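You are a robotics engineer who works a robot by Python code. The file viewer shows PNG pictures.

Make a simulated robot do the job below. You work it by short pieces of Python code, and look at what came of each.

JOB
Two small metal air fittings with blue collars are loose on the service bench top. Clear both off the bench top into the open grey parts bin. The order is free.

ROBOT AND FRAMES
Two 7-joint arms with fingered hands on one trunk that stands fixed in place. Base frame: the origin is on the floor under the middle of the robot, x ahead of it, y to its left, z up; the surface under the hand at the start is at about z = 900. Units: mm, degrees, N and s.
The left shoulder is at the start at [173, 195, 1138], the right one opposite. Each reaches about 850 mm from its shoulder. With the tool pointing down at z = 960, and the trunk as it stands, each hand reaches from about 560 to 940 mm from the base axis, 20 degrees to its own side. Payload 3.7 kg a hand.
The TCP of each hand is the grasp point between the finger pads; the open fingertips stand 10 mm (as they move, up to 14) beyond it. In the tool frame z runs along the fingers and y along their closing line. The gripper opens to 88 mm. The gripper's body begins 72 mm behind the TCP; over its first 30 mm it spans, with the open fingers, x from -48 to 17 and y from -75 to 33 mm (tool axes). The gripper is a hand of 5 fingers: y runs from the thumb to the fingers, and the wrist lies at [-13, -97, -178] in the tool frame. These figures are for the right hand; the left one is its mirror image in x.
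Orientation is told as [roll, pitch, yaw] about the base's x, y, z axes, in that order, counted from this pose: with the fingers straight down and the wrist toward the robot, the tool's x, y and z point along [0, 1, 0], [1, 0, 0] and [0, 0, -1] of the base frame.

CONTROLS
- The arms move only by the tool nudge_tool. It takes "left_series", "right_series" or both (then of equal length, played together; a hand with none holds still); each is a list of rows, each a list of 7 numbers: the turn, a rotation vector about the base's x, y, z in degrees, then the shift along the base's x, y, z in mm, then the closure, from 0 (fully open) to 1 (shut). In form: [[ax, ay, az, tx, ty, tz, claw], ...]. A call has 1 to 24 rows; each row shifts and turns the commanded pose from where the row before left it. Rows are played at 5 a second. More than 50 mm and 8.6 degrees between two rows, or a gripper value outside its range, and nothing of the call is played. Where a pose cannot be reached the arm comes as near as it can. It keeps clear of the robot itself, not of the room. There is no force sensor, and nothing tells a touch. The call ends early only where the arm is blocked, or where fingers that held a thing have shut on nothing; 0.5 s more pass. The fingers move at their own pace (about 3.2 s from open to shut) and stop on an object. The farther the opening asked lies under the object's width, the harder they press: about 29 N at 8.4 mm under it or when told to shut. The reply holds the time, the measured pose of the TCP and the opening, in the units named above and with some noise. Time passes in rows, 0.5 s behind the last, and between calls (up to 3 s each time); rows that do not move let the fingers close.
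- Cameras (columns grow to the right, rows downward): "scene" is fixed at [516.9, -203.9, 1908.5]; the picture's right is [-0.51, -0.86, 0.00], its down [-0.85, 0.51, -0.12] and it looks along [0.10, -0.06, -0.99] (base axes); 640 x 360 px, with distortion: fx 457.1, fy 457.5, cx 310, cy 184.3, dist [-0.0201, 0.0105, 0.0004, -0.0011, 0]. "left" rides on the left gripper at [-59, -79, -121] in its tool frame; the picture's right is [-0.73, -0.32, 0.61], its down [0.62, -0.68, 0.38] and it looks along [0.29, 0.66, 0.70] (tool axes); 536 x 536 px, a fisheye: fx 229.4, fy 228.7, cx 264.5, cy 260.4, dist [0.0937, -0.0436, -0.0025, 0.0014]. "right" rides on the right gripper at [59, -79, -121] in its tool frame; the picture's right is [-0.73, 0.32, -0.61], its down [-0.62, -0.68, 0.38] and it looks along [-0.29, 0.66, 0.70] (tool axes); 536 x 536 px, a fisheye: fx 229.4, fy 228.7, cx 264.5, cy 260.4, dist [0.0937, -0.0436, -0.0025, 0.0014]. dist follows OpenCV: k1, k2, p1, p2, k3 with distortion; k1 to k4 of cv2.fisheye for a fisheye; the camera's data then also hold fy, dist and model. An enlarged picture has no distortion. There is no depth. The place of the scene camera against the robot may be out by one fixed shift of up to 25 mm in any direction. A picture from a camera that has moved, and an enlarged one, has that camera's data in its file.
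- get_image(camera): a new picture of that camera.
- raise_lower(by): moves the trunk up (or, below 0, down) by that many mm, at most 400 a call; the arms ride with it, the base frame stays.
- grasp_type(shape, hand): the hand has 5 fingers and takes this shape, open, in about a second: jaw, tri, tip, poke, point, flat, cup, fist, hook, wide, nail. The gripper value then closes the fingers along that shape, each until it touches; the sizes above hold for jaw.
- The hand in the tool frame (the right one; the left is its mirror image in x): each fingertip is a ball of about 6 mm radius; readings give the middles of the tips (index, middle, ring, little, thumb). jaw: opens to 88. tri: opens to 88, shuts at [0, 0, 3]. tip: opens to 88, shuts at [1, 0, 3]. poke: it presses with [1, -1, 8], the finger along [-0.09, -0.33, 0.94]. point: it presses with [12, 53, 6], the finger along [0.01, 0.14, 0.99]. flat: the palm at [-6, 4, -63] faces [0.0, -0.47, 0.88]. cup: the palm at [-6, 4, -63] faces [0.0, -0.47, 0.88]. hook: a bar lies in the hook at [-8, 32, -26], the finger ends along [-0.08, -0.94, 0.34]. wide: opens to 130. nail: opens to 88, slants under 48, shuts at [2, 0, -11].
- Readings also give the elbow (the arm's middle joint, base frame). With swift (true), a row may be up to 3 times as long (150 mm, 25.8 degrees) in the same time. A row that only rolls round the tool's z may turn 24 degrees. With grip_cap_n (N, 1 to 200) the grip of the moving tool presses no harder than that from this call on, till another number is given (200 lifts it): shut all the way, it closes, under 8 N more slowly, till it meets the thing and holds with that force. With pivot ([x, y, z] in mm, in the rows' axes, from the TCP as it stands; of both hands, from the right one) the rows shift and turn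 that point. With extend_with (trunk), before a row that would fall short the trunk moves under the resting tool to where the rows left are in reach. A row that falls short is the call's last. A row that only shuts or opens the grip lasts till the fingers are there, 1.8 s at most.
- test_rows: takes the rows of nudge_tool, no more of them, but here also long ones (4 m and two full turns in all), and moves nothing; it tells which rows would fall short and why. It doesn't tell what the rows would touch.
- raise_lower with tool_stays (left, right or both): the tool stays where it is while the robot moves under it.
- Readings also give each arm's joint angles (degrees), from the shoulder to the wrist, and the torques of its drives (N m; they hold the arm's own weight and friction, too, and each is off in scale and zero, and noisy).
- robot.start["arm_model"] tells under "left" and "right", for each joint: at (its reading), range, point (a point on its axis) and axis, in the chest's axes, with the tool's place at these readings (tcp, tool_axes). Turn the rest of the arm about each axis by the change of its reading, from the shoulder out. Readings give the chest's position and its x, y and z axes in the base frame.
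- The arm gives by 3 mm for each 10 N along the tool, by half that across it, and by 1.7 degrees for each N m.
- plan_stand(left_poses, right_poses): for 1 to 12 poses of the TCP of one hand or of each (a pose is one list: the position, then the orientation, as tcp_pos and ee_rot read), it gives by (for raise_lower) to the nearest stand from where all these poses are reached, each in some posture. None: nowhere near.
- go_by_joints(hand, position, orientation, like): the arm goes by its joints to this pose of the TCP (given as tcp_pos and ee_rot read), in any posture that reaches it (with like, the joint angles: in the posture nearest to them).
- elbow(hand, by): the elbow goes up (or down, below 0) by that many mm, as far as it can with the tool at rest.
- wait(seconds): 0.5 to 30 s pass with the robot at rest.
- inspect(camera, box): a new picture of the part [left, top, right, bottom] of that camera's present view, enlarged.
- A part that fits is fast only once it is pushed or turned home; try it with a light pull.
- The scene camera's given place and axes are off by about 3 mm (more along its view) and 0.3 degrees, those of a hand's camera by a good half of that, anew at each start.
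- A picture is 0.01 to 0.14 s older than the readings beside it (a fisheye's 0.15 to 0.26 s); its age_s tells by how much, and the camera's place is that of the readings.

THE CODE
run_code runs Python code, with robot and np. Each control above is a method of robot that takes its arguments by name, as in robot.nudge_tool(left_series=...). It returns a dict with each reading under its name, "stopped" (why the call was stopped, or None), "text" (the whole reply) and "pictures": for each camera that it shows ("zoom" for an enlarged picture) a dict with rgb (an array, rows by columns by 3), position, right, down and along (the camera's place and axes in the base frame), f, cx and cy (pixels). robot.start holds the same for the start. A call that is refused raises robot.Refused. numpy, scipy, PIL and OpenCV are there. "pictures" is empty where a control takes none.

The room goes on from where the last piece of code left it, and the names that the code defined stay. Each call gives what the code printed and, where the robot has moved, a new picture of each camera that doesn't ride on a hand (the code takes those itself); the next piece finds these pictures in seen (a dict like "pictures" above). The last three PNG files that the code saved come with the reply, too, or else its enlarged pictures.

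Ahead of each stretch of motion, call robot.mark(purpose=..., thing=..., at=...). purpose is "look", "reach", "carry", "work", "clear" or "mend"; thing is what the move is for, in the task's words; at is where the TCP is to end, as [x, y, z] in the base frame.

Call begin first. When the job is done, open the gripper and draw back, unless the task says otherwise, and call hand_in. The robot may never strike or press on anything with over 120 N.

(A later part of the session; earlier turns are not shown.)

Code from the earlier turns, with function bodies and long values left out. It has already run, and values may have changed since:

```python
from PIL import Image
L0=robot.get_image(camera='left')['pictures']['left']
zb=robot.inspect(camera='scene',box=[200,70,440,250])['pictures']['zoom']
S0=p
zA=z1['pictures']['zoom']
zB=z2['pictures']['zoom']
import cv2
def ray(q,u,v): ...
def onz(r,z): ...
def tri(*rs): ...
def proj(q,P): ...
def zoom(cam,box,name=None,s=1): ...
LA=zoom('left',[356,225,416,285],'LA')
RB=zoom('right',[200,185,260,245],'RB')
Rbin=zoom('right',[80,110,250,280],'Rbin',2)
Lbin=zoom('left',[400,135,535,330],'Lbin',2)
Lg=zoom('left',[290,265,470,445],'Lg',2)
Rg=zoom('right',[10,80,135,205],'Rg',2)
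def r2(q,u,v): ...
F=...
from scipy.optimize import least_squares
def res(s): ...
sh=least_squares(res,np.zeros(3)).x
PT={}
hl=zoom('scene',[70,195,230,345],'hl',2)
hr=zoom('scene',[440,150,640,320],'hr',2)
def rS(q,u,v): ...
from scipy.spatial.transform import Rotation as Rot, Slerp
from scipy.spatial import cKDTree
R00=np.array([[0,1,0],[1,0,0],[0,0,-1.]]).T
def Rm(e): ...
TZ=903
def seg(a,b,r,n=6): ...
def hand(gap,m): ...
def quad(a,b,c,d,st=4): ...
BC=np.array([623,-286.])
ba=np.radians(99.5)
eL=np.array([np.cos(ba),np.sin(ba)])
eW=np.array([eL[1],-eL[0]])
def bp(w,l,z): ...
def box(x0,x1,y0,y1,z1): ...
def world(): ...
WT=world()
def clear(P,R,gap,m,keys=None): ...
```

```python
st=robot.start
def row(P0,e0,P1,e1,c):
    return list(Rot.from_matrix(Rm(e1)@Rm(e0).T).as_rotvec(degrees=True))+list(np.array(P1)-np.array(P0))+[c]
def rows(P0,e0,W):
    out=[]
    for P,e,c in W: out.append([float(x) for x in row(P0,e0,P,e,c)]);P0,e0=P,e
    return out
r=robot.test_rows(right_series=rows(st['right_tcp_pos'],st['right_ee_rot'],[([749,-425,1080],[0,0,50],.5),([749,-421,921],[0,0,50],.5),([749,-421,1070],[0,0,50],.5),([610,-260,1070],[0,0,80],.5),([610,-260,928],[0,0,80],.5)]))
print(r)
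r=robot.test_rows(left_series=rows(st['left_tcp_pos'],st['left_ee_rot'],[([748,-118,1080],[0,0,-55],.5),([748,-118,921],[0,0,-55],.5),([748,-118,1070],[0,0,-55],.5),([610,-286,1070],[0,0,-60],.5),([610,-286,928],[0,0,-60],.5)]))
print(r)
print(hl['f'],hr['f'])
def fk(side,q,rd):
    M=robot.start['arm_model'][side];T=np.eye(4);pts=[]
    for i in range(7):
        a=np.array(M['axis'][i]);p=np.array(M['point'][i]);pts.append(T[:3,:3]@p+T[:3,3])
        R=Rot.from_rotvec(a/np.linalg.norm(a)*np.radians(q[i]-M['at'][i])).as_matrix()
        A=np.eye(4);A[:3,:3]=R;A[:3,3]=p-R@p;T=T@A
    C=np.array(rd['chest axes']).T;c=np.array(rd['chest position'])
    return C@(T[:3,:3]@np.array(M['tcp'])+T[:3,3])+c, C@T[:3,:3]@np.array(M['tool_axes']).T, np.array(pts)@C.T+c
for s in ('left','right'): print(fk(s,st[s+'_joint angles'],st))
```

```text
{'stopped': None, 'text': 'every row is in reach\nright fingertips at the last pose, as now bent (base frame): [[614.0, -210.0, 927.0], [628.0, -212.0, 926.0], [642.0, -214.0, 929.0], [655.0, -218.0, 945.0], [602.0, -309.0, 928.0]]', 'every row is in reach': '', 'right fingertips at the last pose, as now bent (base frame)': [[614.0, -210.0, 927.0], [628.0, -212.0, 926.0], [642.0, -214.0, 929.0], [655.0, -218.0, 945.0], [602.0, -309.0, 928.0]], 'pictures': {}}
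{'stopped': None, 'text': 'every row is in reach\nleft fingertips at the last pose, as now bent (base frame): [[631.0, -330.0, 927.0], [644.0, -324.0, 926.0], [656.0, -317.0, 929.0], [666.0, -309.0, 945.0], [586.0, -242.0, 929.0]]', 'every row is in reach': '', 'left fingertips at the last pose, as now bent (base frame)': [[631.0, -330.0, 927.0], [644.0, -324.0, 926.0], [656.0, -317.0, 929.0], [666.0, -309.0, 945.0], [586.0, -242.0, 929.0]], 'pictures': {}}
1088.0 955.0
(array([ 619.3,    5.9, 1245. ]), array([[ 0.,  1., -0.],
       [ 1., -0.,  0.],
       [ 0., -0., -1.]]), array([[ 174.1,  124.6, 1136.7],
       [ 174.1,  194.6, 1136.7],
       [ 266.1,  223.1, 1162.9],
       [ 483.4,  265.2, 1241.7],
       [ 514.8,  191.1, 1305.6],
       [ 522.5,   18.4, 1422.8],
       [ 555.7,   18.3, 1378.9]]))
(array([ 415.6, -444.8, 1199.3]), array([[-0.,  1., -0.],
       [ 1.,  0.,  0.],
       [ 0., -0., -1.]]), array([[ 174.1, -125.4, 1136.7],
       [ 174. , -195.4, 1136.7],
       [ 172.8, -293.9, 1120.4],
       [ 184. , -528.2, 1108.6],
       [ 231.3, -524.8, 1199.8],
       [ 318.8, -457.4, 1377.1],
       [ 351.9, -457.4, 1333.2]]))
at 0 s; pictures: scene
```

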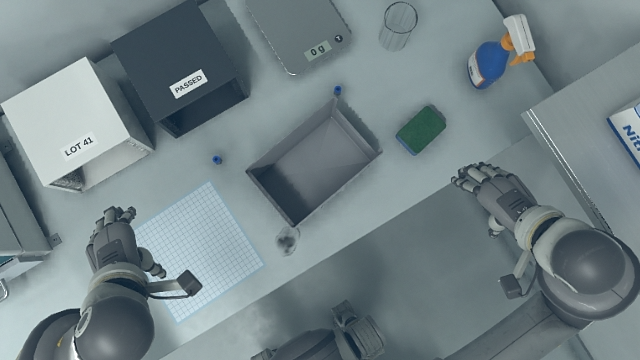

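```python
CMD={'left':[np.array(st['left_tcp_pos'],float),Rm([0,0,0]),0.],'right':[np.array(st['right_tcp_pos'],float),Rm([0,0,0]),0.]}
from math import comb
def sm(t): t=np.clip(t,0,1); return t*t*(3-2*t)
def path(side,ctrl,e1,c1,n,rot=(0,1),grip=(0,1),start=None):
    P0,R0_,c0=start or CMD[side]
    C=np.array([P0]+[np.array(c,float) for c in ctrl]);k=len(C)-1
    u=np.linspace(0,1,400);B=sum(comb(k,i)*(u**i*(1-u)**(k-i))[:,None]*C[i] for i in range(k+1))
    s=np.r_[0,np.cumsum(np.linalg.norm(np.diff(B,axis=0),axis=1))];s=s/max(s[-1],1e-9)
    rv=Rot.from_matrix(Rm(e1)@R0_.T).as_rotvec();out=[]
    for i in range(1,n+1):
        t=i/n;a=.75*sm(t)+.25*t
        P=np.array([np.interp(a,s,B[:,j]) for j in range(3)])
        fr=np.clip((a-rot[0])/(rot[1]-rot[0]),0,1);fg=np.clip((t-grip[0])/(grip[1]-grip[0]),0,1)
        out.append([P,Rot.from_rotvec(rv*fr).as_matrix()@R0_,c0+(c1-c0)*fg])
    return out
def torows(side,W):
    P0,R0_,_=CMD[side];o=[]
    for P,R,c in W:
        o.append([float(x) for x in np.r_[Rot.from_matrix(R@R0_.T).as_rotvec(degrees=True),P-P0,c]]);P0,R0_=P,R
    return o
def check(side,W,gap=None):
    m=1 if side=='right' else -1;cs=[clear(P,R,gap or 88*(1-c),m) for P,R,c in W]
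    r=np.array(torows(side,W))
    mn={k:min(c[k] for c in cs) for k in cs[0]}
    print(side,mn,'max step',np.linalg.norm(r[:,3:6],axis=1).max().round(1),np.linalg.norm(r[:,:3],axis=1).max().round(1))
    return min(mn.values())
def play(left=None,right=None,**kw):
    global last
    a={}
    if left: a['left_series']=torows('left',left)
    if right: a['right_series']=torows('right',right)
    last=robot.nudge_tool(**a,**kw)
    if left: CMD['left']=left[-1]
    if right: CMD['right']=right[-1]
    print('stopped:',last['stopped']);print(last['text']);return last
W=path('left',[[735,-110,1160],[746,-117,990]],[0,0,-55],.5,12,rot=(0,.8),grip=(0,.85))
if check('left',W)>15:
    robot.mark(purpose='reach',thing='left air fitting with blue collar',at=[748,-118,921])
    play(left=W)
    L1=robot.get_image(camera='left')['pictures']['left']
    Image.fromarray(L1['rgb']).resize((1072,1072),Image.LANCZOS).save('L1.png')
    u,v=proj(L1,[748,-118,920])[0];print(u,v)
    LA1=zoom('left',[u-40,v-40,u+40,v+40],'LA1')
```

```text
left {'bin': 72.1, 'passed': 26.8, 'lot': 87.1, 'scale': 211.0, 'glass': 388.7, 'spray': 519.8, 'sponge': 348.1} max step 37.0 7.8
stopped: None
clock: 2.9
left_tcp_pos: [746.1, -117.3, 991.4]
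left_ee_rot: [-0.1, 0.1, -55.0]
left_finger_gap: 43.9
left_shape: jaw
left_fingertips: [[-5.0, 27.8, 2.9], [8.9, 28.2, 3.2], [23.3, 28.8, 0.4], [35.1, 29.6, -11.6], [-0.4, -28.9, 3.0]]
left_joint angles: [107.6, 5.9, -70.8, 64.0, 75.1, -66.3, 0.4]
left_joint torques: [16.6, -1.62, 8.94, 2.33, -0.01, 0.39, 0.03]
left_elbow: [505.7, 202.2, 1105.8]
right_tcp_pos: [413.9, -445.0, 1199.7]
right_ee_rot: [0.0, 0.0, 0.0]
right_finger_gap: 87.5
right_shape: jaw
right_fingertips: [[4.6, 48.9, 2.3], [-8.7, 49.7, 3.0], [-23.4, 50.0, -0.2], [-36.3, 48.3, -16.0], [-0.4, -50.7, 0.8]]
right_joint angles: [20.4, 80.6, 66.5, 117.5, 95.3, -115.2, 20.9]
right_joint torques: [3.79, 13.62, 4.11, -2.52, -0.35, 0.6, 0.06]
right_elbow: [183.2, -528.4, 1111.7]
left joints allow a turn about the tool's z of: [40.0, -110.0]
trunk travel left (down, up): [-161.0, 255.0]
chest position: [156.0, -0.3, 1144.7]
chest axes: [[0.9087, 0.0, -0.4174], [0.0, 1.0, -0.0001], [0.4174, 0.0001, 0.9087]]
316.18117462126156 319.7440105139168
at 3 s; pictures: scene, L1.png, LA1.png
```

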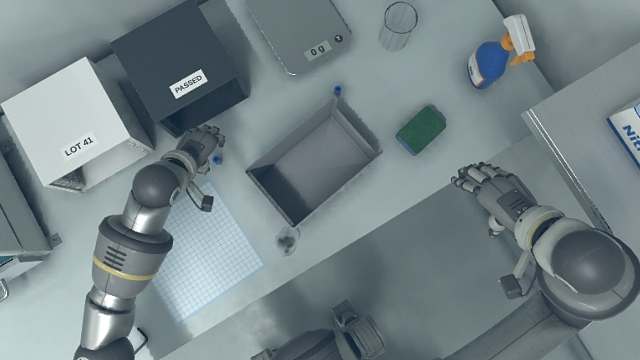

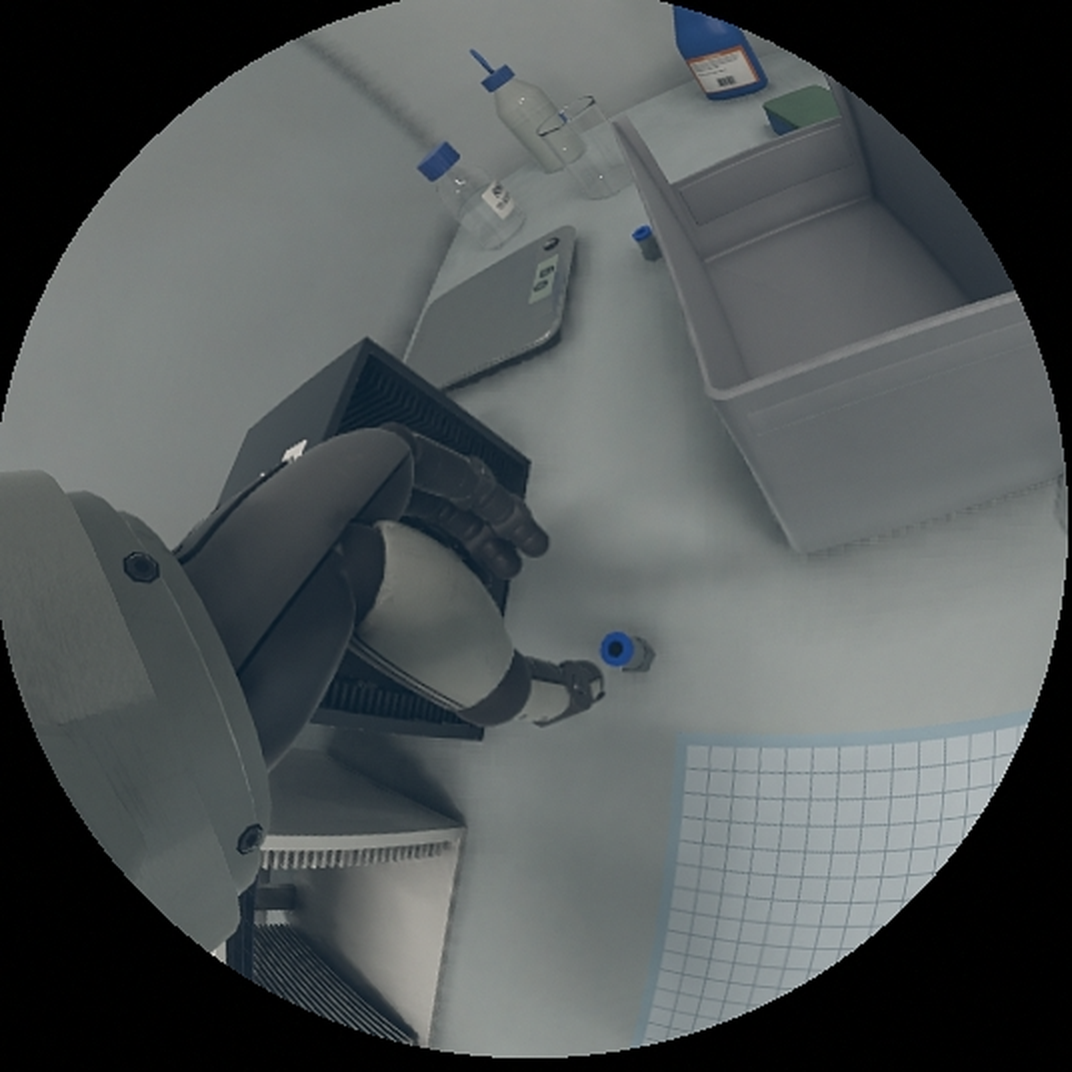

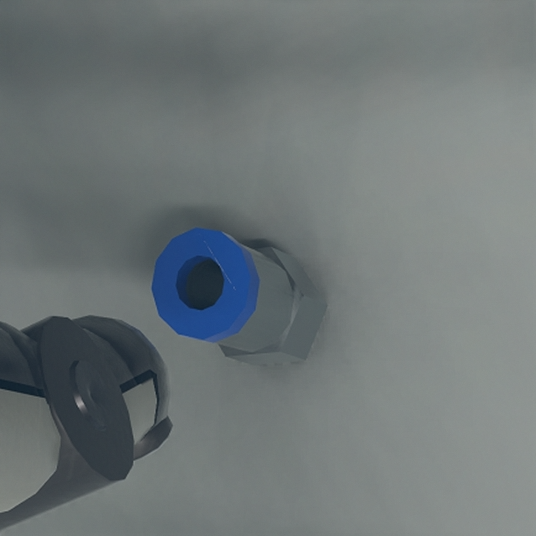

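```python
rA=ray(LA1,200,283)
print('A',tri(rA,ray(LA,248,254)),tri(rA,ray(LA,248,254),(F['A']['S'][0]+sh,F['A']['S'][1])))
print('mat',tri(r2(L1,687,745),*F['matFR']['H']))
print('binFL',tri(r2(L1,711,395),*F['binFL']['H']))
print('binFR',tri(r2(L1,614,119),*F['binFR']['H']))
print('B',tri(r2(L1,641,233),*F['B']['H']))
print('binFL bottom',onz(r2(L1,798,552),903), tri(r2(L1,798,552),r2(Lg,411,15)))
for z in (926,929,932,935): print(z,onz(rA,z))
LB1=zoom('left',[300,100,345,145],'LB1')
Lm1=zoom('left',[325,350,375,400],'Lm1')
# fitting model overlay
def over(q,c,ztop,zbot,name):
    im=cv2.resize(q['rgb'],None,fx=2,fy=2,interpolation=cv2.INTER_CUBIC);a=np.linspace(0,6.283,30)
    for r,z in ((7.5,ztop),(9.8,zbot)):
        for u,v in proj(q,np.c_[c[0]+r*np.cos(a),c[1]+r*np.sin(a),z+0*a]): cv2.circle(im,(int(2*u+.5),int(2*v+.5)),1,(255,0,0),-1)
    Image.fromarray(im).save(name+'.png')
over(LA1,onz(rA,931),931,902,'o')
```

```text
A (array([ 751. , -114.9,  929.7]), [3.004680372259452, 3.0046803722594944]) (array([ 750.8, -116. ,  928. ]), [4.0892335904540165, 2.2401535530107184, 2.713281634736254])
mat (array([723.9, -75.9, 901. ]), [3.1132314661477314, 0.5012677874954145, 2.722886215533956])
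binFL (array([ 678.8, -161.7, 1023.7]), [1.760991679193271, 1.5262662013280985, 2.600753440138088])
binFR (array([ 710.6, -386.5, 1029.6]), [3.578145666749014, 2.551103794787723, 4.22571512131793])
B (array([ 751. , -421.3,  926.8]), [1.034985206248189, 1.0349852062481726])
binFL bottom [ 675.5 -160.7  903. ] (array([ 677.4, -166.3,  889.2]), [0.7668786077538804, 0.7668786077539029])
926 [ 753.  -112.4  926. ]
929 [ 751.4 -111.9  929. ]
932 [ 749.8 -111.5  932. ]
935 [ 748.1 -111.   935. ]
at 3 s; pictures: LB1.png, Lm1.png, o.png
```

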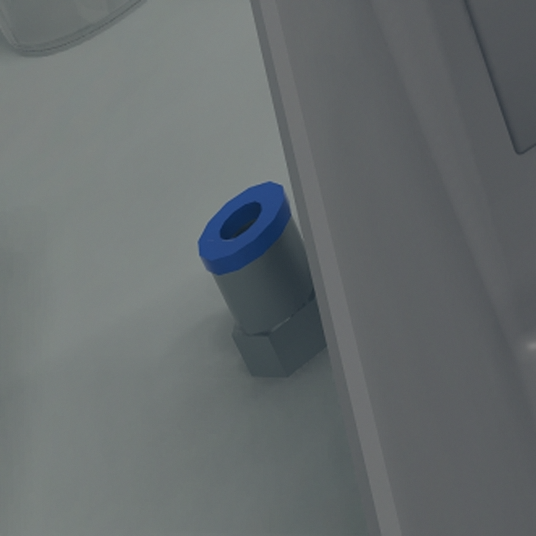

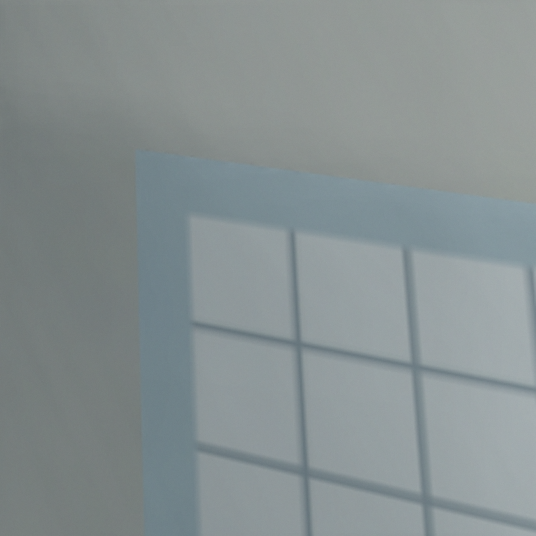

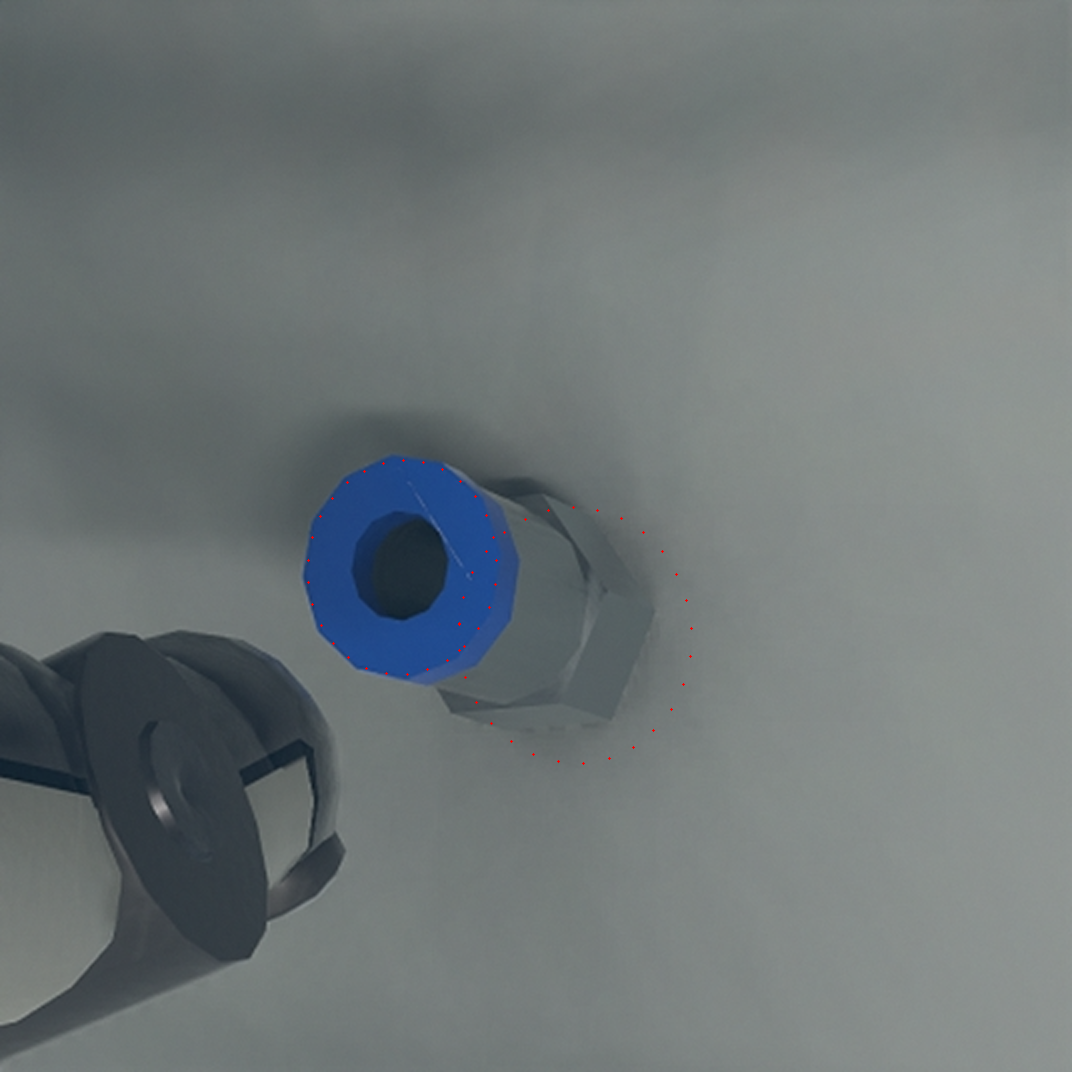

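```python
def tips(side,rd): return np.array(rd[side+'_tcp_pos'])+np.array(rd[side+'_fingertips'])@Rm(rd[side+'_ee_rot']).T
def overtips(q,side,rd,name,off=np.zeros(3)):
    im=cv2.resize(q['rgb'],None,fx=2,fy=2,interpolation=cv2.INTER_CUBIC)
    for T in tips(side,rd)-off:
        d=T-q['position'];d/=np.linalg.norm(d);a=np.cross(d,[1,0,0]);a/=np.linalg.norm(a);b=np.cross(d,a);t=np.linspace(0,6.283,24)[:,None]
        for u,v in proj(q,T+6*(a*np.cos(t)+b*np.sin(t))): cv2.circle(im,(int(2*u+.5),int(2*v+.5)),2,(255,0,0),-1)
    Image.fromarray(im).save(name+'.png')
Lf=zoom('left',[225,250,335,370]);overtips(Lf,'left',last,'Lf')
Sf=zoom('scene',[170,115,250,220]);overtips(Sf,'left',last,'Sf',sh)
h=lambda u,v:((u+.5)/2-.5,(v+.5)/2-.5)
OBS=[('A','S',zA,(314,168),1),('A','L',LA,(248,254),1),('A','L',LA1,(200,283),1),
('B','S',zB,(327,167),1),('B','R',RB,(295,291),1),('B','L',LB1,(240,221),1),
('mFR','S',zb,h(199,444),1),('mFR','R',Rbin,h(391,328),2),('mFR','L',LA,(212,452),1),('mFR','L',Lm1,(189,214),1),
('mNR','S',S0,h(526,529),2),('mNR','R',Rg,h(484,969),2),('mNR','L',Lg,h(542,304),2),
('mFL','R',Rg,h(472,603),2),('mFL','L',Lg,h(78,177),3),
('FL','S',zb,h(343,402),3),('FL','R',Rbin,h(522,269),4),('FL','L',Lbin,h(739,510),6),('FL','L',L1,h(711,395),15),
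('NL','S',zb,h(533,629),3),('NL','R',Rbin,h(235,434),5),('NL','L',Lg,h(775,125),5),
('FR','S',zb,h(697,107),3),('FR','R',Rbin,h(1010,643),10),('FR','L',Lbin,h(930,341),10),('FR','L',L1,h(614,119),10),
('NR','S',zb,h(890,324),3),('NR','R',Rbin,h(905,862),8)]
def bundle(OBS):
    names=sorted({o[0] for o in OBS});cams='SLR'
    R_=[(n,c,*ray(q,*uv),np.array([q['right'],q['down'],q['along']]).T,s) for n,c,q,uv,s in OBS]
    X0=[tri(*[(o,d) for n,c,o,d,M,s in R_ if n==k])[0] for k in names]
    def f(x):
        out=[]
        for n,c,o,d,M,s in R_:
            e=x[6*cams.index(c):][:6];P=x[18+3*names.index(n):][:3]
            o2=o+M@e[:3];d2=d+np.cross(M@np.radians(e[3:]),d);v=P-o2
            out+=list(np.cross(v,d2)/np.hypot(.4,np.linalg.norm(v)*np.hypot(s*.001,0 if c=='S' else .0012)))
        return np.r_[out,x[:18]/np.array([13]*3+[.3]*3+([1.8,1.8,3]+[.2]*3)*2)]
    r=least_squares(f,np.r_[np.zeros(18),np.ravel(X0)]);x=r.x
    print('cost',round(2*r.cost,1));print(np.array2string(x[:18].reshape(3,6),precision=2))
    P={n:x[18+3*i:][:3] for i,n in enumerate(names)};print(P);return P,x[:18].reshape(3,6)
PB,CE=bundle(OBS)
```

```text
cost 12.4
[[ 3.01 12.31  6.53 -0.06  0.06  0.16]
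 [-0.19 -0.47  5.9  -0.08 -0.18  0.04]
 [ 1.3  -0.22 -1.83  0.08  0.05  0.03]]
{'A': array([ 755.3, -114.2,  926.1]), 'B': array([ 754.9, -421.8,  924.9]), 'FL': array([ 681.8, -159.4, 1023.7]), 'FR': array([ 717.9, -385.3, 1025.9]), 'NL': array([ 538.3, -183. , 1026. ]), 'NR': array([ 577.8, -409.8, 1020.8]), 'mFL': array([715.5, 141.7, 901.4]), 'mFR': array([726.4, -74.9, 901.8]), 'mNR': array([509.7, -85.9, 901.8])}
at 3 s; pictures: Lf.png, Sf.png
```

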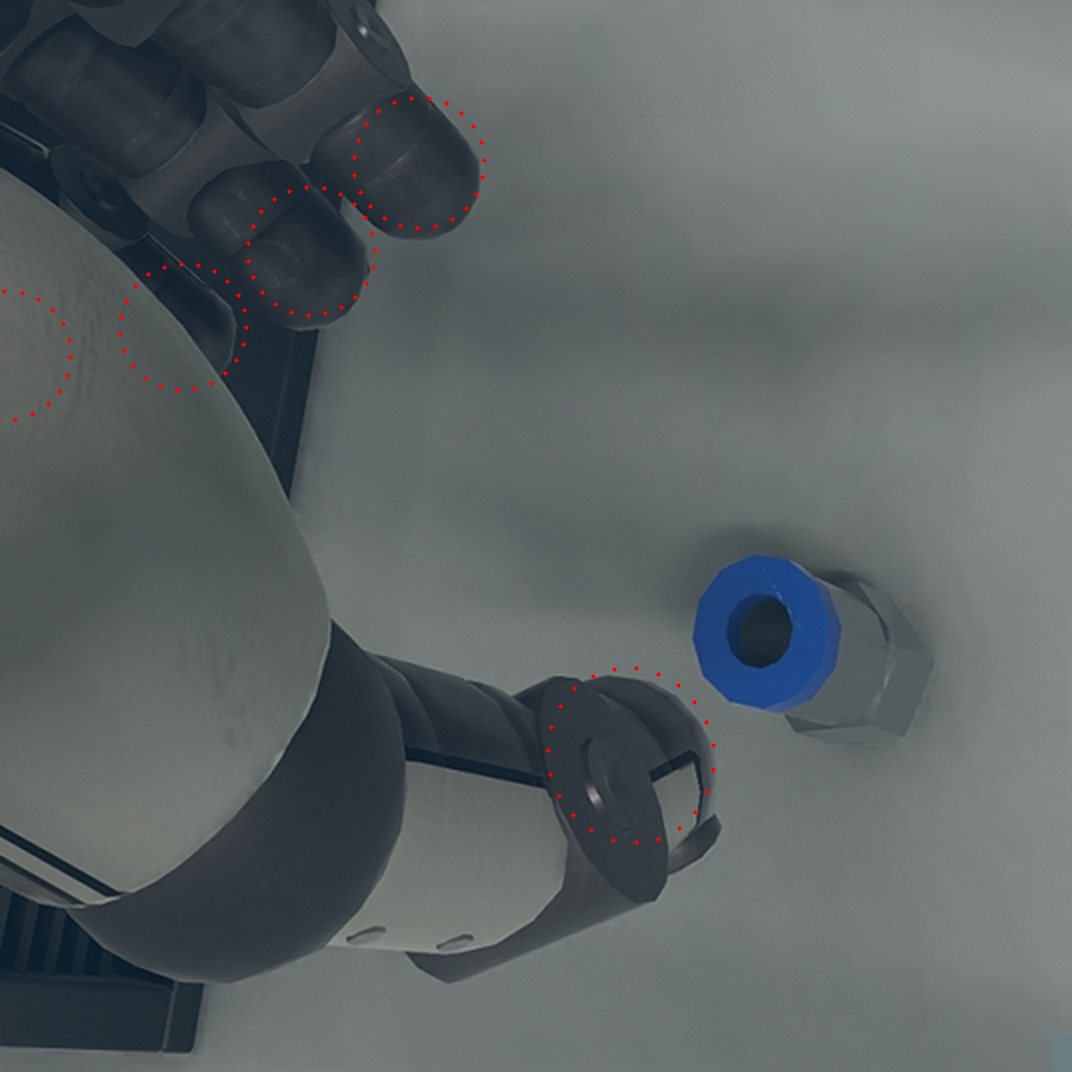

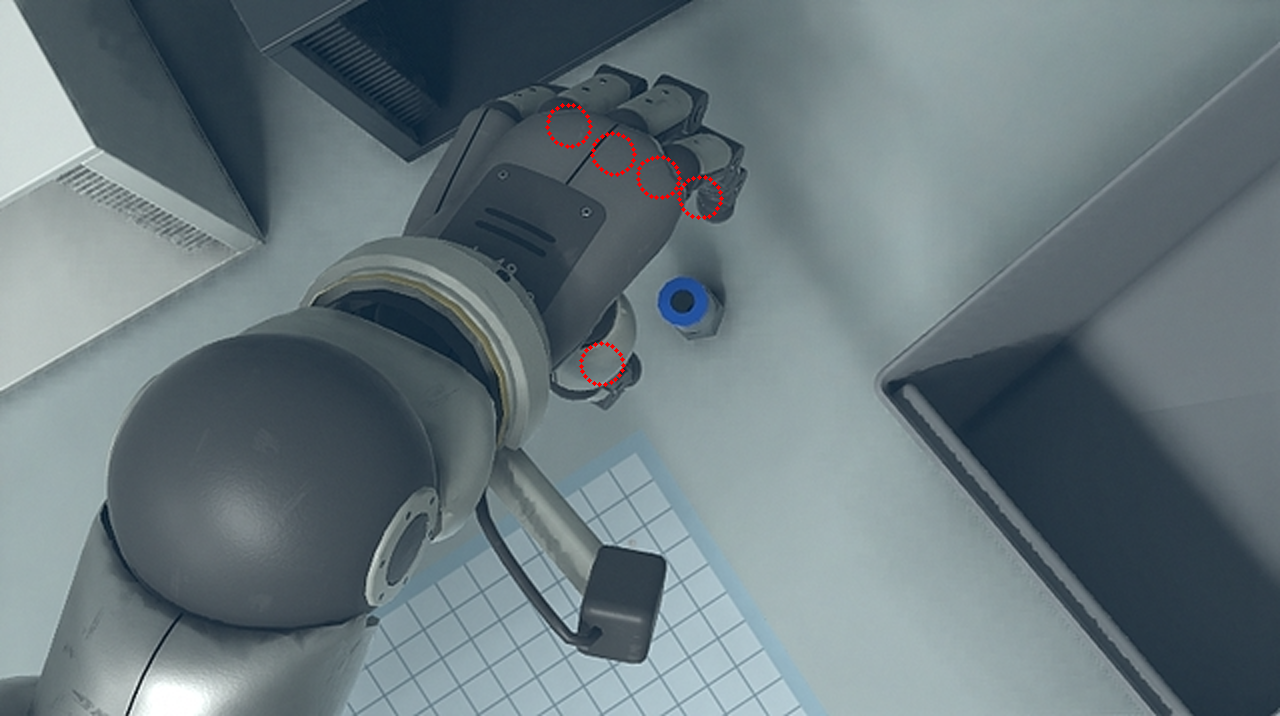

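```python
TZ=901;BC=np.array([628.5,-284.]);WT=world()
W=path('left',[[753.8,-114.8,965],[753.8,-114.8,918.3]],[0,0,-55],.6,6)
check('left',W)
play(left=W)
Lf2=zoom('left',[215,250,325,370]);overtips(Lf2,'left',last,'Lf')
Sf2=zoom('scene',[185,130,245,190]);overtips(Sf2,'left',last,'Sf',np.array([S0['right'],S0['down'],S0['along']]).T@CE[0,:3])
```

```text
left {'bin': 61.8, 'passed': 21.1, 'lot': 72.4, 'scale': 194.8, 'glass': 389.8, 'spray': 521.2, 'sponge': 344.5} max step 16.1 0.0
stopped: None
clock: 4.6
left_tcp_pos: [754.7, -115.2, 920.0]
left_ee_rot: [-0.1, 0.1, -55.0]
left_finger_gap: 34.6
left_shape: jaw
left_fingertips: [[-5.0, 23.2, 3.5], [9.3, 23.0, 2.5], [22.9, 23.2, 0.6], [35.9, 24.5, -11.6], [-0.5, -24.0, 2.9]]
left_joint angles: [102.0, 5.4, -73.9, 60.8, 73.4, -59.5, -2.7]
left_joint torques: [16.6, -2.18, 8.99, 2.49, 0.08, 0.37, -0.08]
left_elbow: [500.0, 198.9, 1073.6]
right_tcp_pos: [413.8, -445.0, 1199.7]
right_ee_rot: [0.0, 0.0, 0.0]
right_finger_gap: 87.5
right_shape: jaw
right_fingertips: [[4.6, 48.9, 2.3], [-8.7, 49.7, 3.0], [-23.4, 50.0, -0.2], [-36.3, 48.3, -16.0], [-0.4, -50.7, 0.8]]
right_joint angles: [20.4, 80.6, 66.5, 117.5, 95.3, -115.2, 20.9]
right_joint torques: [3.89, 14.06, 3.93, -2.67, -0.33, 0.65, 0.06]
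right_elbow: [183.2, -528.4, 1111.7]
left joints allow a turn about the tool's z of: [40.0, -100.0]
trunk travel left (down, up): [-161.0, 255.0]
chest position: [155.9, -0.4, 1144.8]
chest axes: [[0.9088, 0.0, -0.4171], [0.0, 1.0, 0.0], [0.4171, 0.0, 0.9088]]
at 5 s; pictures: scene, Lf.png, Sf.png
```

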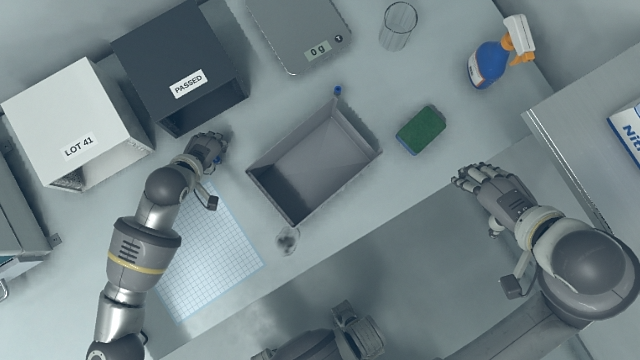

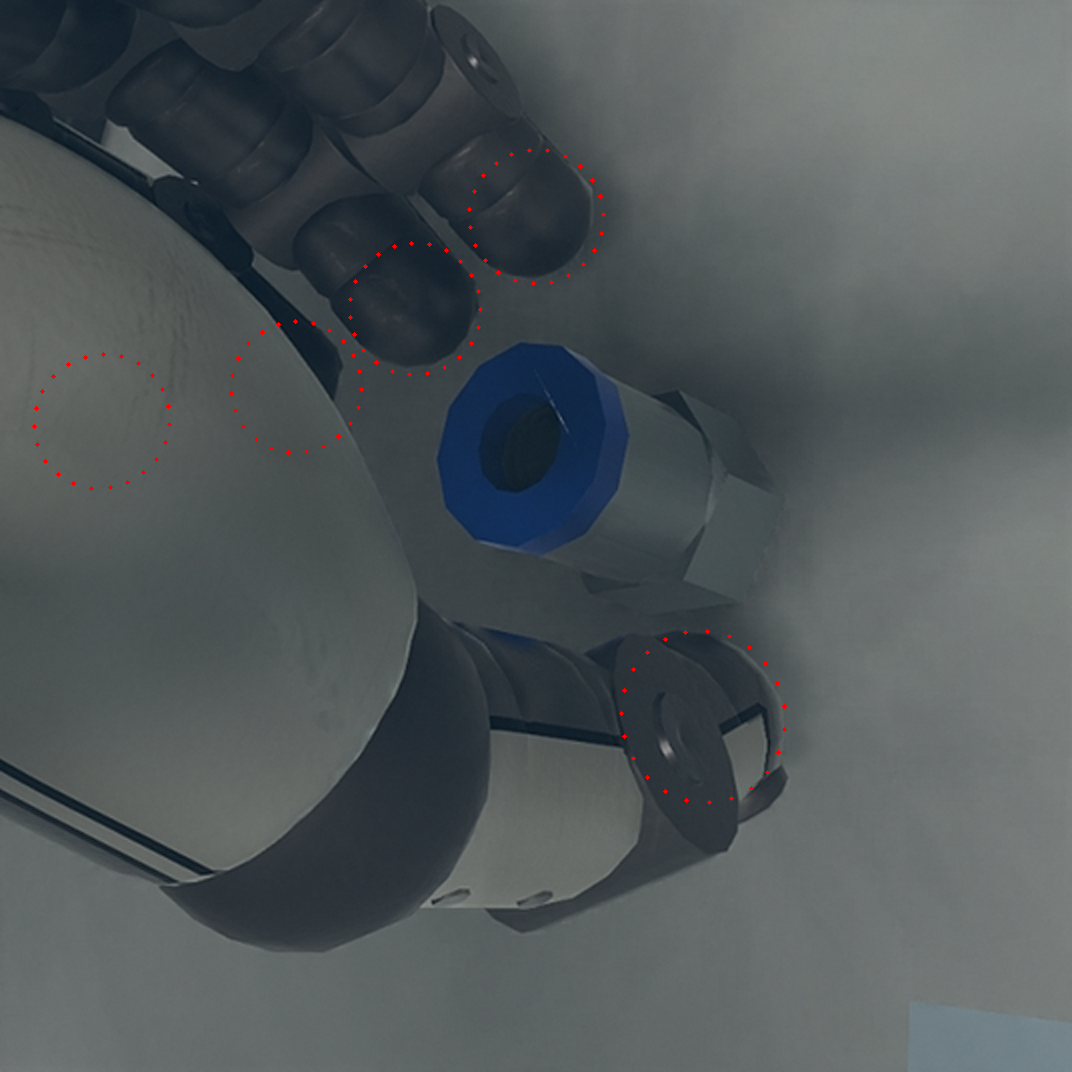

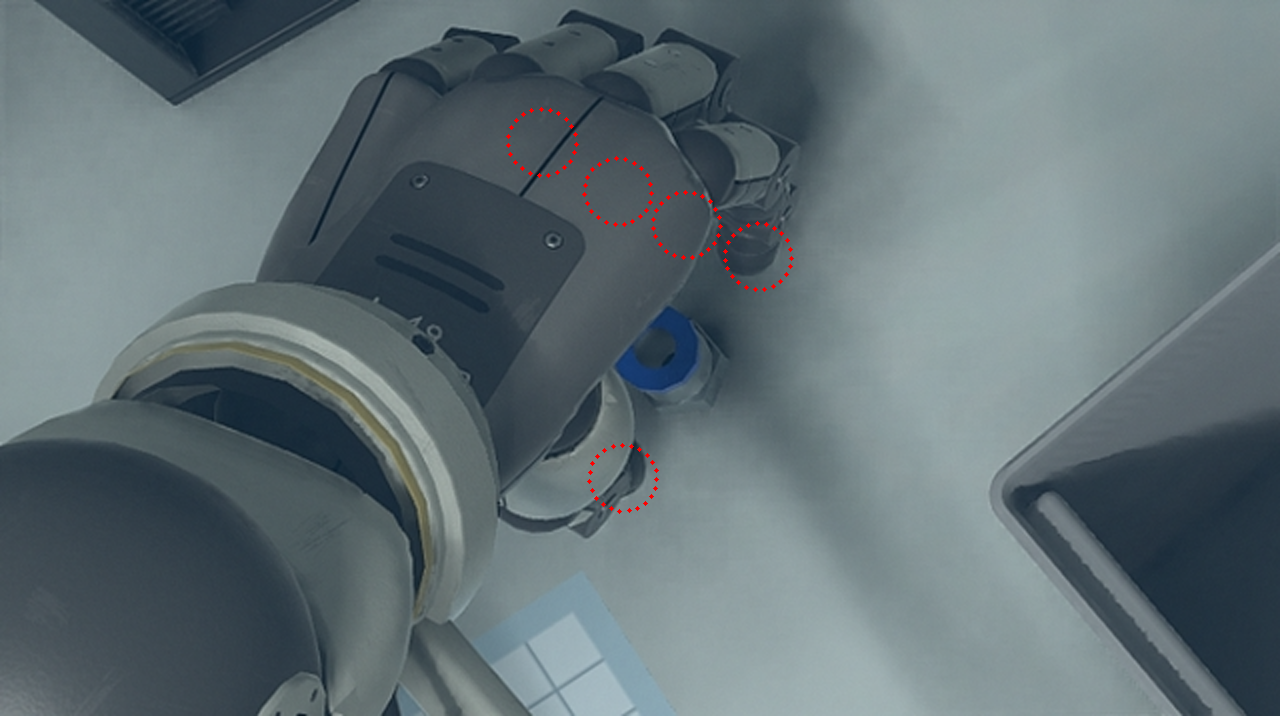

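```python
OBS.append(('A','L',Lf2,h(519,442),1))
PB,CE=bundle(OBS)
P,R,c=CMD['left']
play(left=[[P,R,1.0]],grip_cap_n=10)
Lf3=zoom('left',[215,250,325,370]);overtips(Lf3,'left',last,'Lf')
```

```text
cost 14.9
[[ 2.86 12.41  6.97 -0.06  0.07  0.14]
 [-0.42 -0.12  5.93 -0.03 -0.14  0.01]
 [ 1.26 -0.34 -1.83  0.09  0.05  0.04]]
{'A': array([ 754.5, -114.4,  927.8]), 'B': array([ 754.9, -421.5,  925.2]), 'FL': array([ 681.9, -159.3, 1023.8]), 'FR': array([ 717.8, -385.1, 1026.2]), 'NL': array([ 538.3, -183. , 1026.3]), 'NR': array([ 577.8, -409.6, 1021.1]), 'mFL': array([715.2, 141.1, 902.2]), 'mFR': array([726.2, -74.9, 902.5]), 'mNR': array([509.7, -85.9, 902.3])}
stopped: None
clock: 6.7
left_tcp_pos: [754.9, -115.2, 920.0]
left_ee_rot: [-0.1, 0.1, -55.0]
left_finger_gap: 5.5
left_shape: jaw
left_fingertips: [[-4.5, 8.9, 3.8], [9.0, 7.0, 3.4], [23.6, 1.3, 1.6], [36.2, 3.7, -10.4], [0.2, -12.2, 1.8]]
left_joint angles: [102.0, 5.4, -73.9, 60.8, 73.4, -59.5, -2.7]
left_joint torques: [16.93, -1.43, 8.81, 2.94, 0.1, 0.29, -0.05]
left_elbow: [500.0, 198.9, 1073.6]
right_tcp_pos: [414.1, -445.0, 1199.5]
right_ee_rot: [0.0, 0.0, 0.0]
right_finger_gap: 87.5
right_shape: jaw
right_fingertips: [[4.6, 48.9, 2.3], [-8.7, 49.7, 3.0], [-23.4, 50.0, -0.2], [-36.3, 48.3, -16.0], [-0.4, -50.7, 0.8]]
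right_joint angles: [20.4, 80.6, 66.5, 117.5, 95.3, -115.2, 20.9]
right_joint torques: [4.02, 14.02, 4.18, -2.59, -0.28, 0.59, 0.08]
right_elbow: [183.2, -528.4, 1111.7]
left joints allow a turn about the tool's z of: [40.0, -100.0]
trunk travel left (down, up): [-161.0, 255.0]
chest position: [156.1, -0.4, 1144.8]
chest axes: [[0.9087, 0.0, -0.4174], [0.0, 1.0, 0.0], [0.4174, 0.0, 0.9087]]
at 7 s; pictures: scene, Lf.png
```

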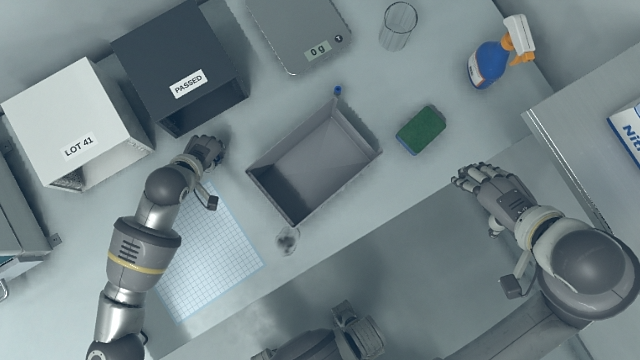

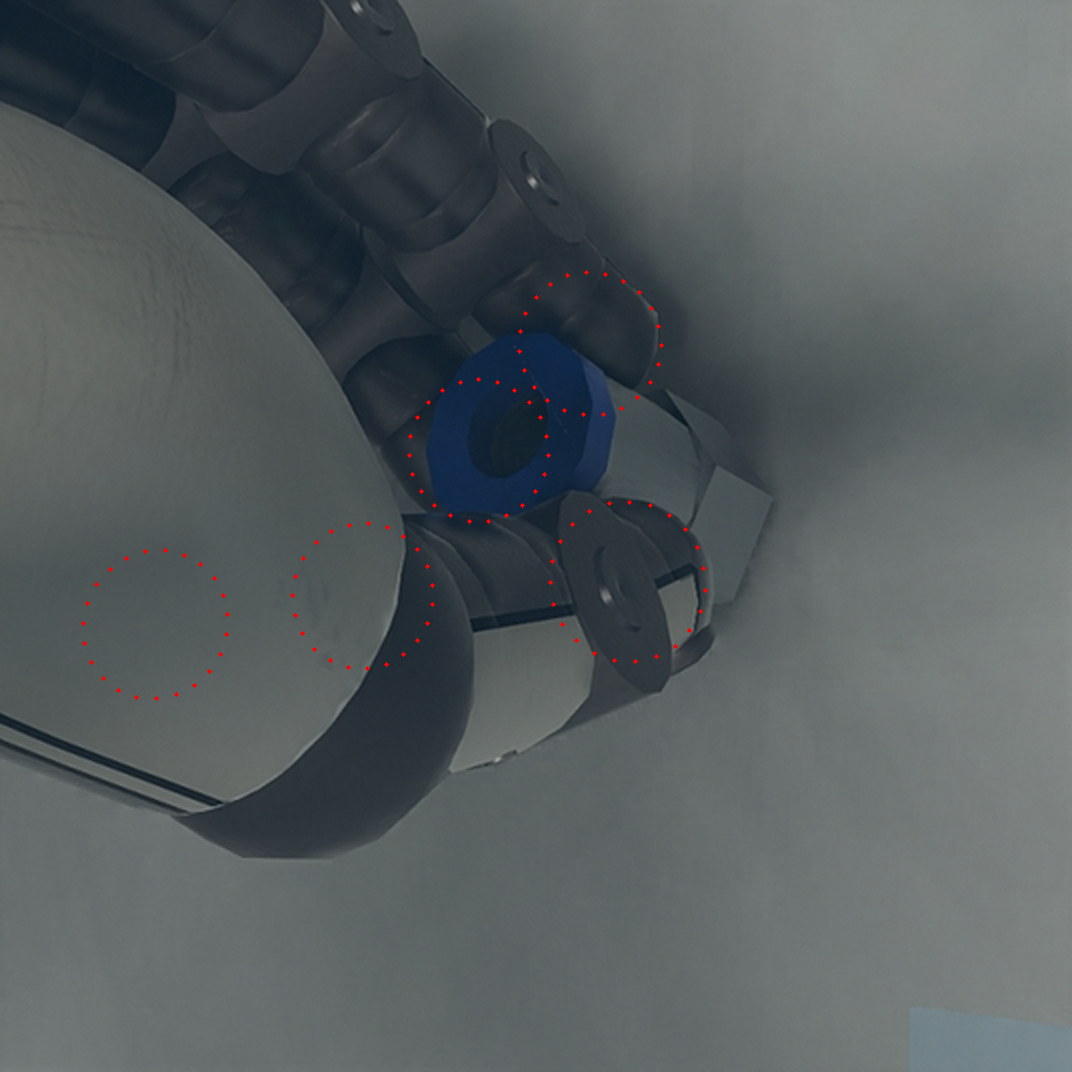

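```python
for m,ys in ((-1,(-55,-65,-75,-100)),(1,(60,70,80,90))):
  for y in ys:
    for ro,pi in ((0,0),(0,8),(0,15),(8*m,0),(8*m,8),(-8*m,8)):
        best=max(((clear(bp(w,l,925),Rm([ro,pi,y]),30,m,('bin',))['bin'],w,l) for w in range(-40,41,5) for l in range(-60,61,10)))
        print(m,(ro,pi,y),best, 'cam z',(Rm([ro,pi,y])@[59*m,-79,-121])[2].round())
```

```text
-1 (0, 0, -55) (12.7, -10, 0) cam z 121.0
-1 (0, 8, -55) (17.1, -15, 10) cam z 131.0
-1 (0, 15, -55) (19.3, -15, 30) cam z 137.0
-1 (-8, 0, -55) (13.4, -20, -10) cam z 128.0
-1 (-8, 8, -55) (19.6, -25, 0) cam z 138.0
-1 (8, 8, -55) (13.6, -5, 20) cam z 122.0
-1 (0, 0, -65) (12.8, -20, 0) cam z 121.0
-1 (0, 8, -65) (16.7, -20, 10) cam z 131.0
-1 (0, 15, -65) (20.0, -20, 10) cam z 137.0
-1 (-8, 0, -65) (13.2, -30, -20) cam z 128.0
-1 (-8, 8, -65) (19.3, -30, 10) cam z 138.0
-1 (8, 8, -65) (13.2, -10, 20) cam z 122.0
-1 (0, 0, -75) (10.9, -30, 0) cam z 121.0
-1 (0, 8, -75) (14.6, -25, 20) cam z 131.0
-1 (0, 15, -75) (19.6, -25, 30) cam z 137.0
-1 (-8, 0, -75) (11.9, -40, -10) cam z 128.0
-1 (-8, 8, -75) (18.0, -35, 10) cam z 138.0
-1 (8, 8, -75) (11.9, -15, 20) cam z 122.0
-1 (0, 0, -100) (14.9, -10, -20) cam z 121.0
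-1 (0, 8, -100) (18.3, -10, 0) cam z 131.0
-1 (0, 15, -100) (21.2, -5, 20) cam z 137.0
-1 (-8, 0, -100) (13.4, -30, -10) cam z 128.0
-1 (-8, 8, -100) (16.9, -25, 30) cam z 138.0
-1 (8, 8, -100) (15.6, 10, -10) cam z 122.0
1 (0, 0, 60) (6.3, -5, -10) cam z 121.0
1 (0, 8, 60) (11.3, -10, 30) cam z 131.0
1 (0, 15, 60) (14.2, -15, 40) cam z 137.0
1 (8, 0, 60) (10.6, -10, 40) cam z 128.0
1 (8, 8, 60) (15.3, -20, -20) cam z 138.0
1 (-8, 8, 60) (8.0, -5, 40) cam z 122.0
1 (0, 0, 70) (11.1, -5, 30) cam z 121.0
1 (0, 8, 70) (14.9, -15, 30) cam z 131.0
1 (0, 15, 70) (17.5, -15, -10) cam z 137.0
1 (8, 0, 70) (13.4, -20, 40) cam z 128.0
1 (8, 8, 70) (19.2, -20, 30) cam z 138.0
1 (-8, 8, 70) (11.9, -5, 30) cam z 122.0
1 (0, 0, 80) (12.5, -15, -10) cam z 121.0
1 (0, 8, 80) (15.5, -20, 30) cam z 131.0
1 (0, 15, 80) (20.7, -20, 20) cam z 137.0
1 (8, 0, 80) (13.5, -30, 40) cam z 128.0
1 (8, 8, 80) (18.7, -25, 30) cam z 138.0
1 (-8, 8, 80) (12.7, -5, 20) cam z 122.0
1 (0, 0, 90) (11.8, -25, 40) cam z 121.0
1 (0, 8, 90) (16.0, -25, 30) cam z 131.0
1 (0, 15, 90) (18.9, -25, 20) cam z 137.0
1 (8, 0, 90) (12.0, -35, 30) cam z 128.0
1 (8, 8, 90) (17.8, -30, 0) cam z 138.0
1 (-8, 8, 90) (11.2, -15, 30) cam z 122.0
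at 7 s; pictures: none, as the robot has not moved
```

```python
for l in (10,20,25,30,35): print(l,[clear(bp(w,l,925),Rm([0,9,-60]),30,-1,('bin',))['bin'] for w in (-20,-15,-10)],[clear(bp(w,-l,925),Rm([0,9,78]),30,1,('bin',))['bin'] for w in (-20,-15,-10)])
def poly(side,pts,rad,e1,c1,n,rot=(0,1),grip=(0,1),start=None):
    P0,R0_,c0=start or CMD[side]
    V=[P0]+[np.array(x,float) for x in pts];B=[V[0]]
    for i in range(1,len(V)-1):
        a=V[i-1]-V[i];b=V[i+1]-V[i];la,lb=np.linalg.norm(a),np.linalg.norm(b)
        a=a/la*min(rad,la*(1 if i==1 else .5));b=b/lb*min(rad,lb*(1 if i==len(V)-2 else .5))
        B+=[V[i]+a*(1-t)**2+b*t*t for t in np.linspace(0,1,30)]
    B=np.array(B+[V[-1]]);s=np.r_[0,np.cumsum(np.linalg.norm(np.diff(B,axis=0),axis=1)+1e-9)];s/=s[-1]
    rv=Rot.from_matrix(Rm(e1)@R0_.T).as_rotvec();out=[]
    for i in range(1,n+1):
        t=i/n;a=.75*sm(t)+.25*t
        fr=np.clip((a-rot[0])/(rot[1]-rot[0]),0,1);fg=np.clip((t-grip[0])/(grip[1]-grip[0]),0,1)
        out.append([np.array([np.interp(a,s,B[:,j]) for j in range(3)]),Rot.from_rotvec(rv*fr).as_matrix()@R0_,c0+(c1-c0)*fg])
    return out
def loadclear(W): return min(WT['bin'].query(P+R@[0,0,12])[0]-12 for P,R,c in W)
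DA=bp(-15,22,925)
W=poly('left',[[750,-116,1078],[*DA[:2],1078],[*DA[:2],1010]],55,[0,9,-60],1.,17,rot=(.3,.8))
print(DA,loadclear(W))
if check('left',W,30)>15 and loadclear(W)>15:
    robot.mark(purpose='carry',thing='left air fitting with blue collar, into the grey parts bin',at=[float(x) for x in DA])
    play(left=W)
    L2=robot.get_image(camera='left')['pictures']['left']
    Image.fromarray(L2['rgb']).resize((1072,1072),Image.LANCZOS).save('L2.png')
    zb2=zoom('scene',[200,70,440,250],'zb',2)
```

```text
10 [15.7, 16.2, 13.8] [15.2, 16.5, 14.0]
20 [15.7, 16.2, 13.7] [15.2, 16.5, 14.0]
25 [14.4, 14.4, 13.7] [15.2, 16.5, 14.0]
30 [10.2, 10.2, 10.2] [15.2, 16.5, 14.0]
35 [6.1, 6.2, 6.1] [15.2, 16.5, 14.0]
[ 610.1 -264.8  925. ] 25.224132949763792
left {'bin': 24.1, 'passed': 23.3, 'lot': 72.6, 'scale': 194.9, 'glass': 273.3, 'spray': 362.9, 'sponge': 187.2} max step 31.6 1.7
stopped: None
clock: 10.5
left_tcp_pos: [612.5, -264.4, 1011.6]
left_ee_rot: [0.2, 9.0, -59.8]
left_finger_gap: 5.5
left_shape: jaw
left_fingertips: [[-4.5, 8.9, 3.8], [8.9, 6.2, 3.2], [22.7, 0.7, 0.6], [36.2, 3.7, -10.4], [0.6, -12.2, 2.0]]
left_joint angles: [123.1, -13.2, -89.3, 62.7, 89.5, -65.9, 17.8]
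left_joint torques: [14.58, 0.96, 9.17, -0.78, -0.08, 0.26, -0.07]
left_elbow: [487.4, 87.7, 1185.5]
right_tcp_pos: [414.2, -445.0, 1199.5]
right_ee_rot: [0.0, 0.0, 0.0]
right_finger_gap: 87.5
right_shape: jaw
right_fingertips: [[4.6, 48.9, 2.3], [-8.7, 49.7, 3.0], [-23.4, 50.0, -0.2], [-36.3, 48.3, -16.0], [-0.4, -50.7, 0.8]]
right_joint angles: [20.4, 80.6, 66.5, 117.5, 95.3, -115.2, 20.9]
right_joint torques: [4.05, 14.2, 4.06, -2.53, -0.28, 0.58, 0.07]
right_elbow: [183.2, -528.4, 1111.7]
left joints allow a turn about the tool's z of: [40.0, -40.0]
trunk travel left (down, up): [-161.0, 255.0]
chest position: [156.2, -0.4, 1144.8]
chest axes: [[0.9087, 0.0, -0.4174], [0.0, 1.0, 0.0], [0.4174, 0.0, 0.9087]]
at 10 s; pictures: scene, L2.png, zb.png
```

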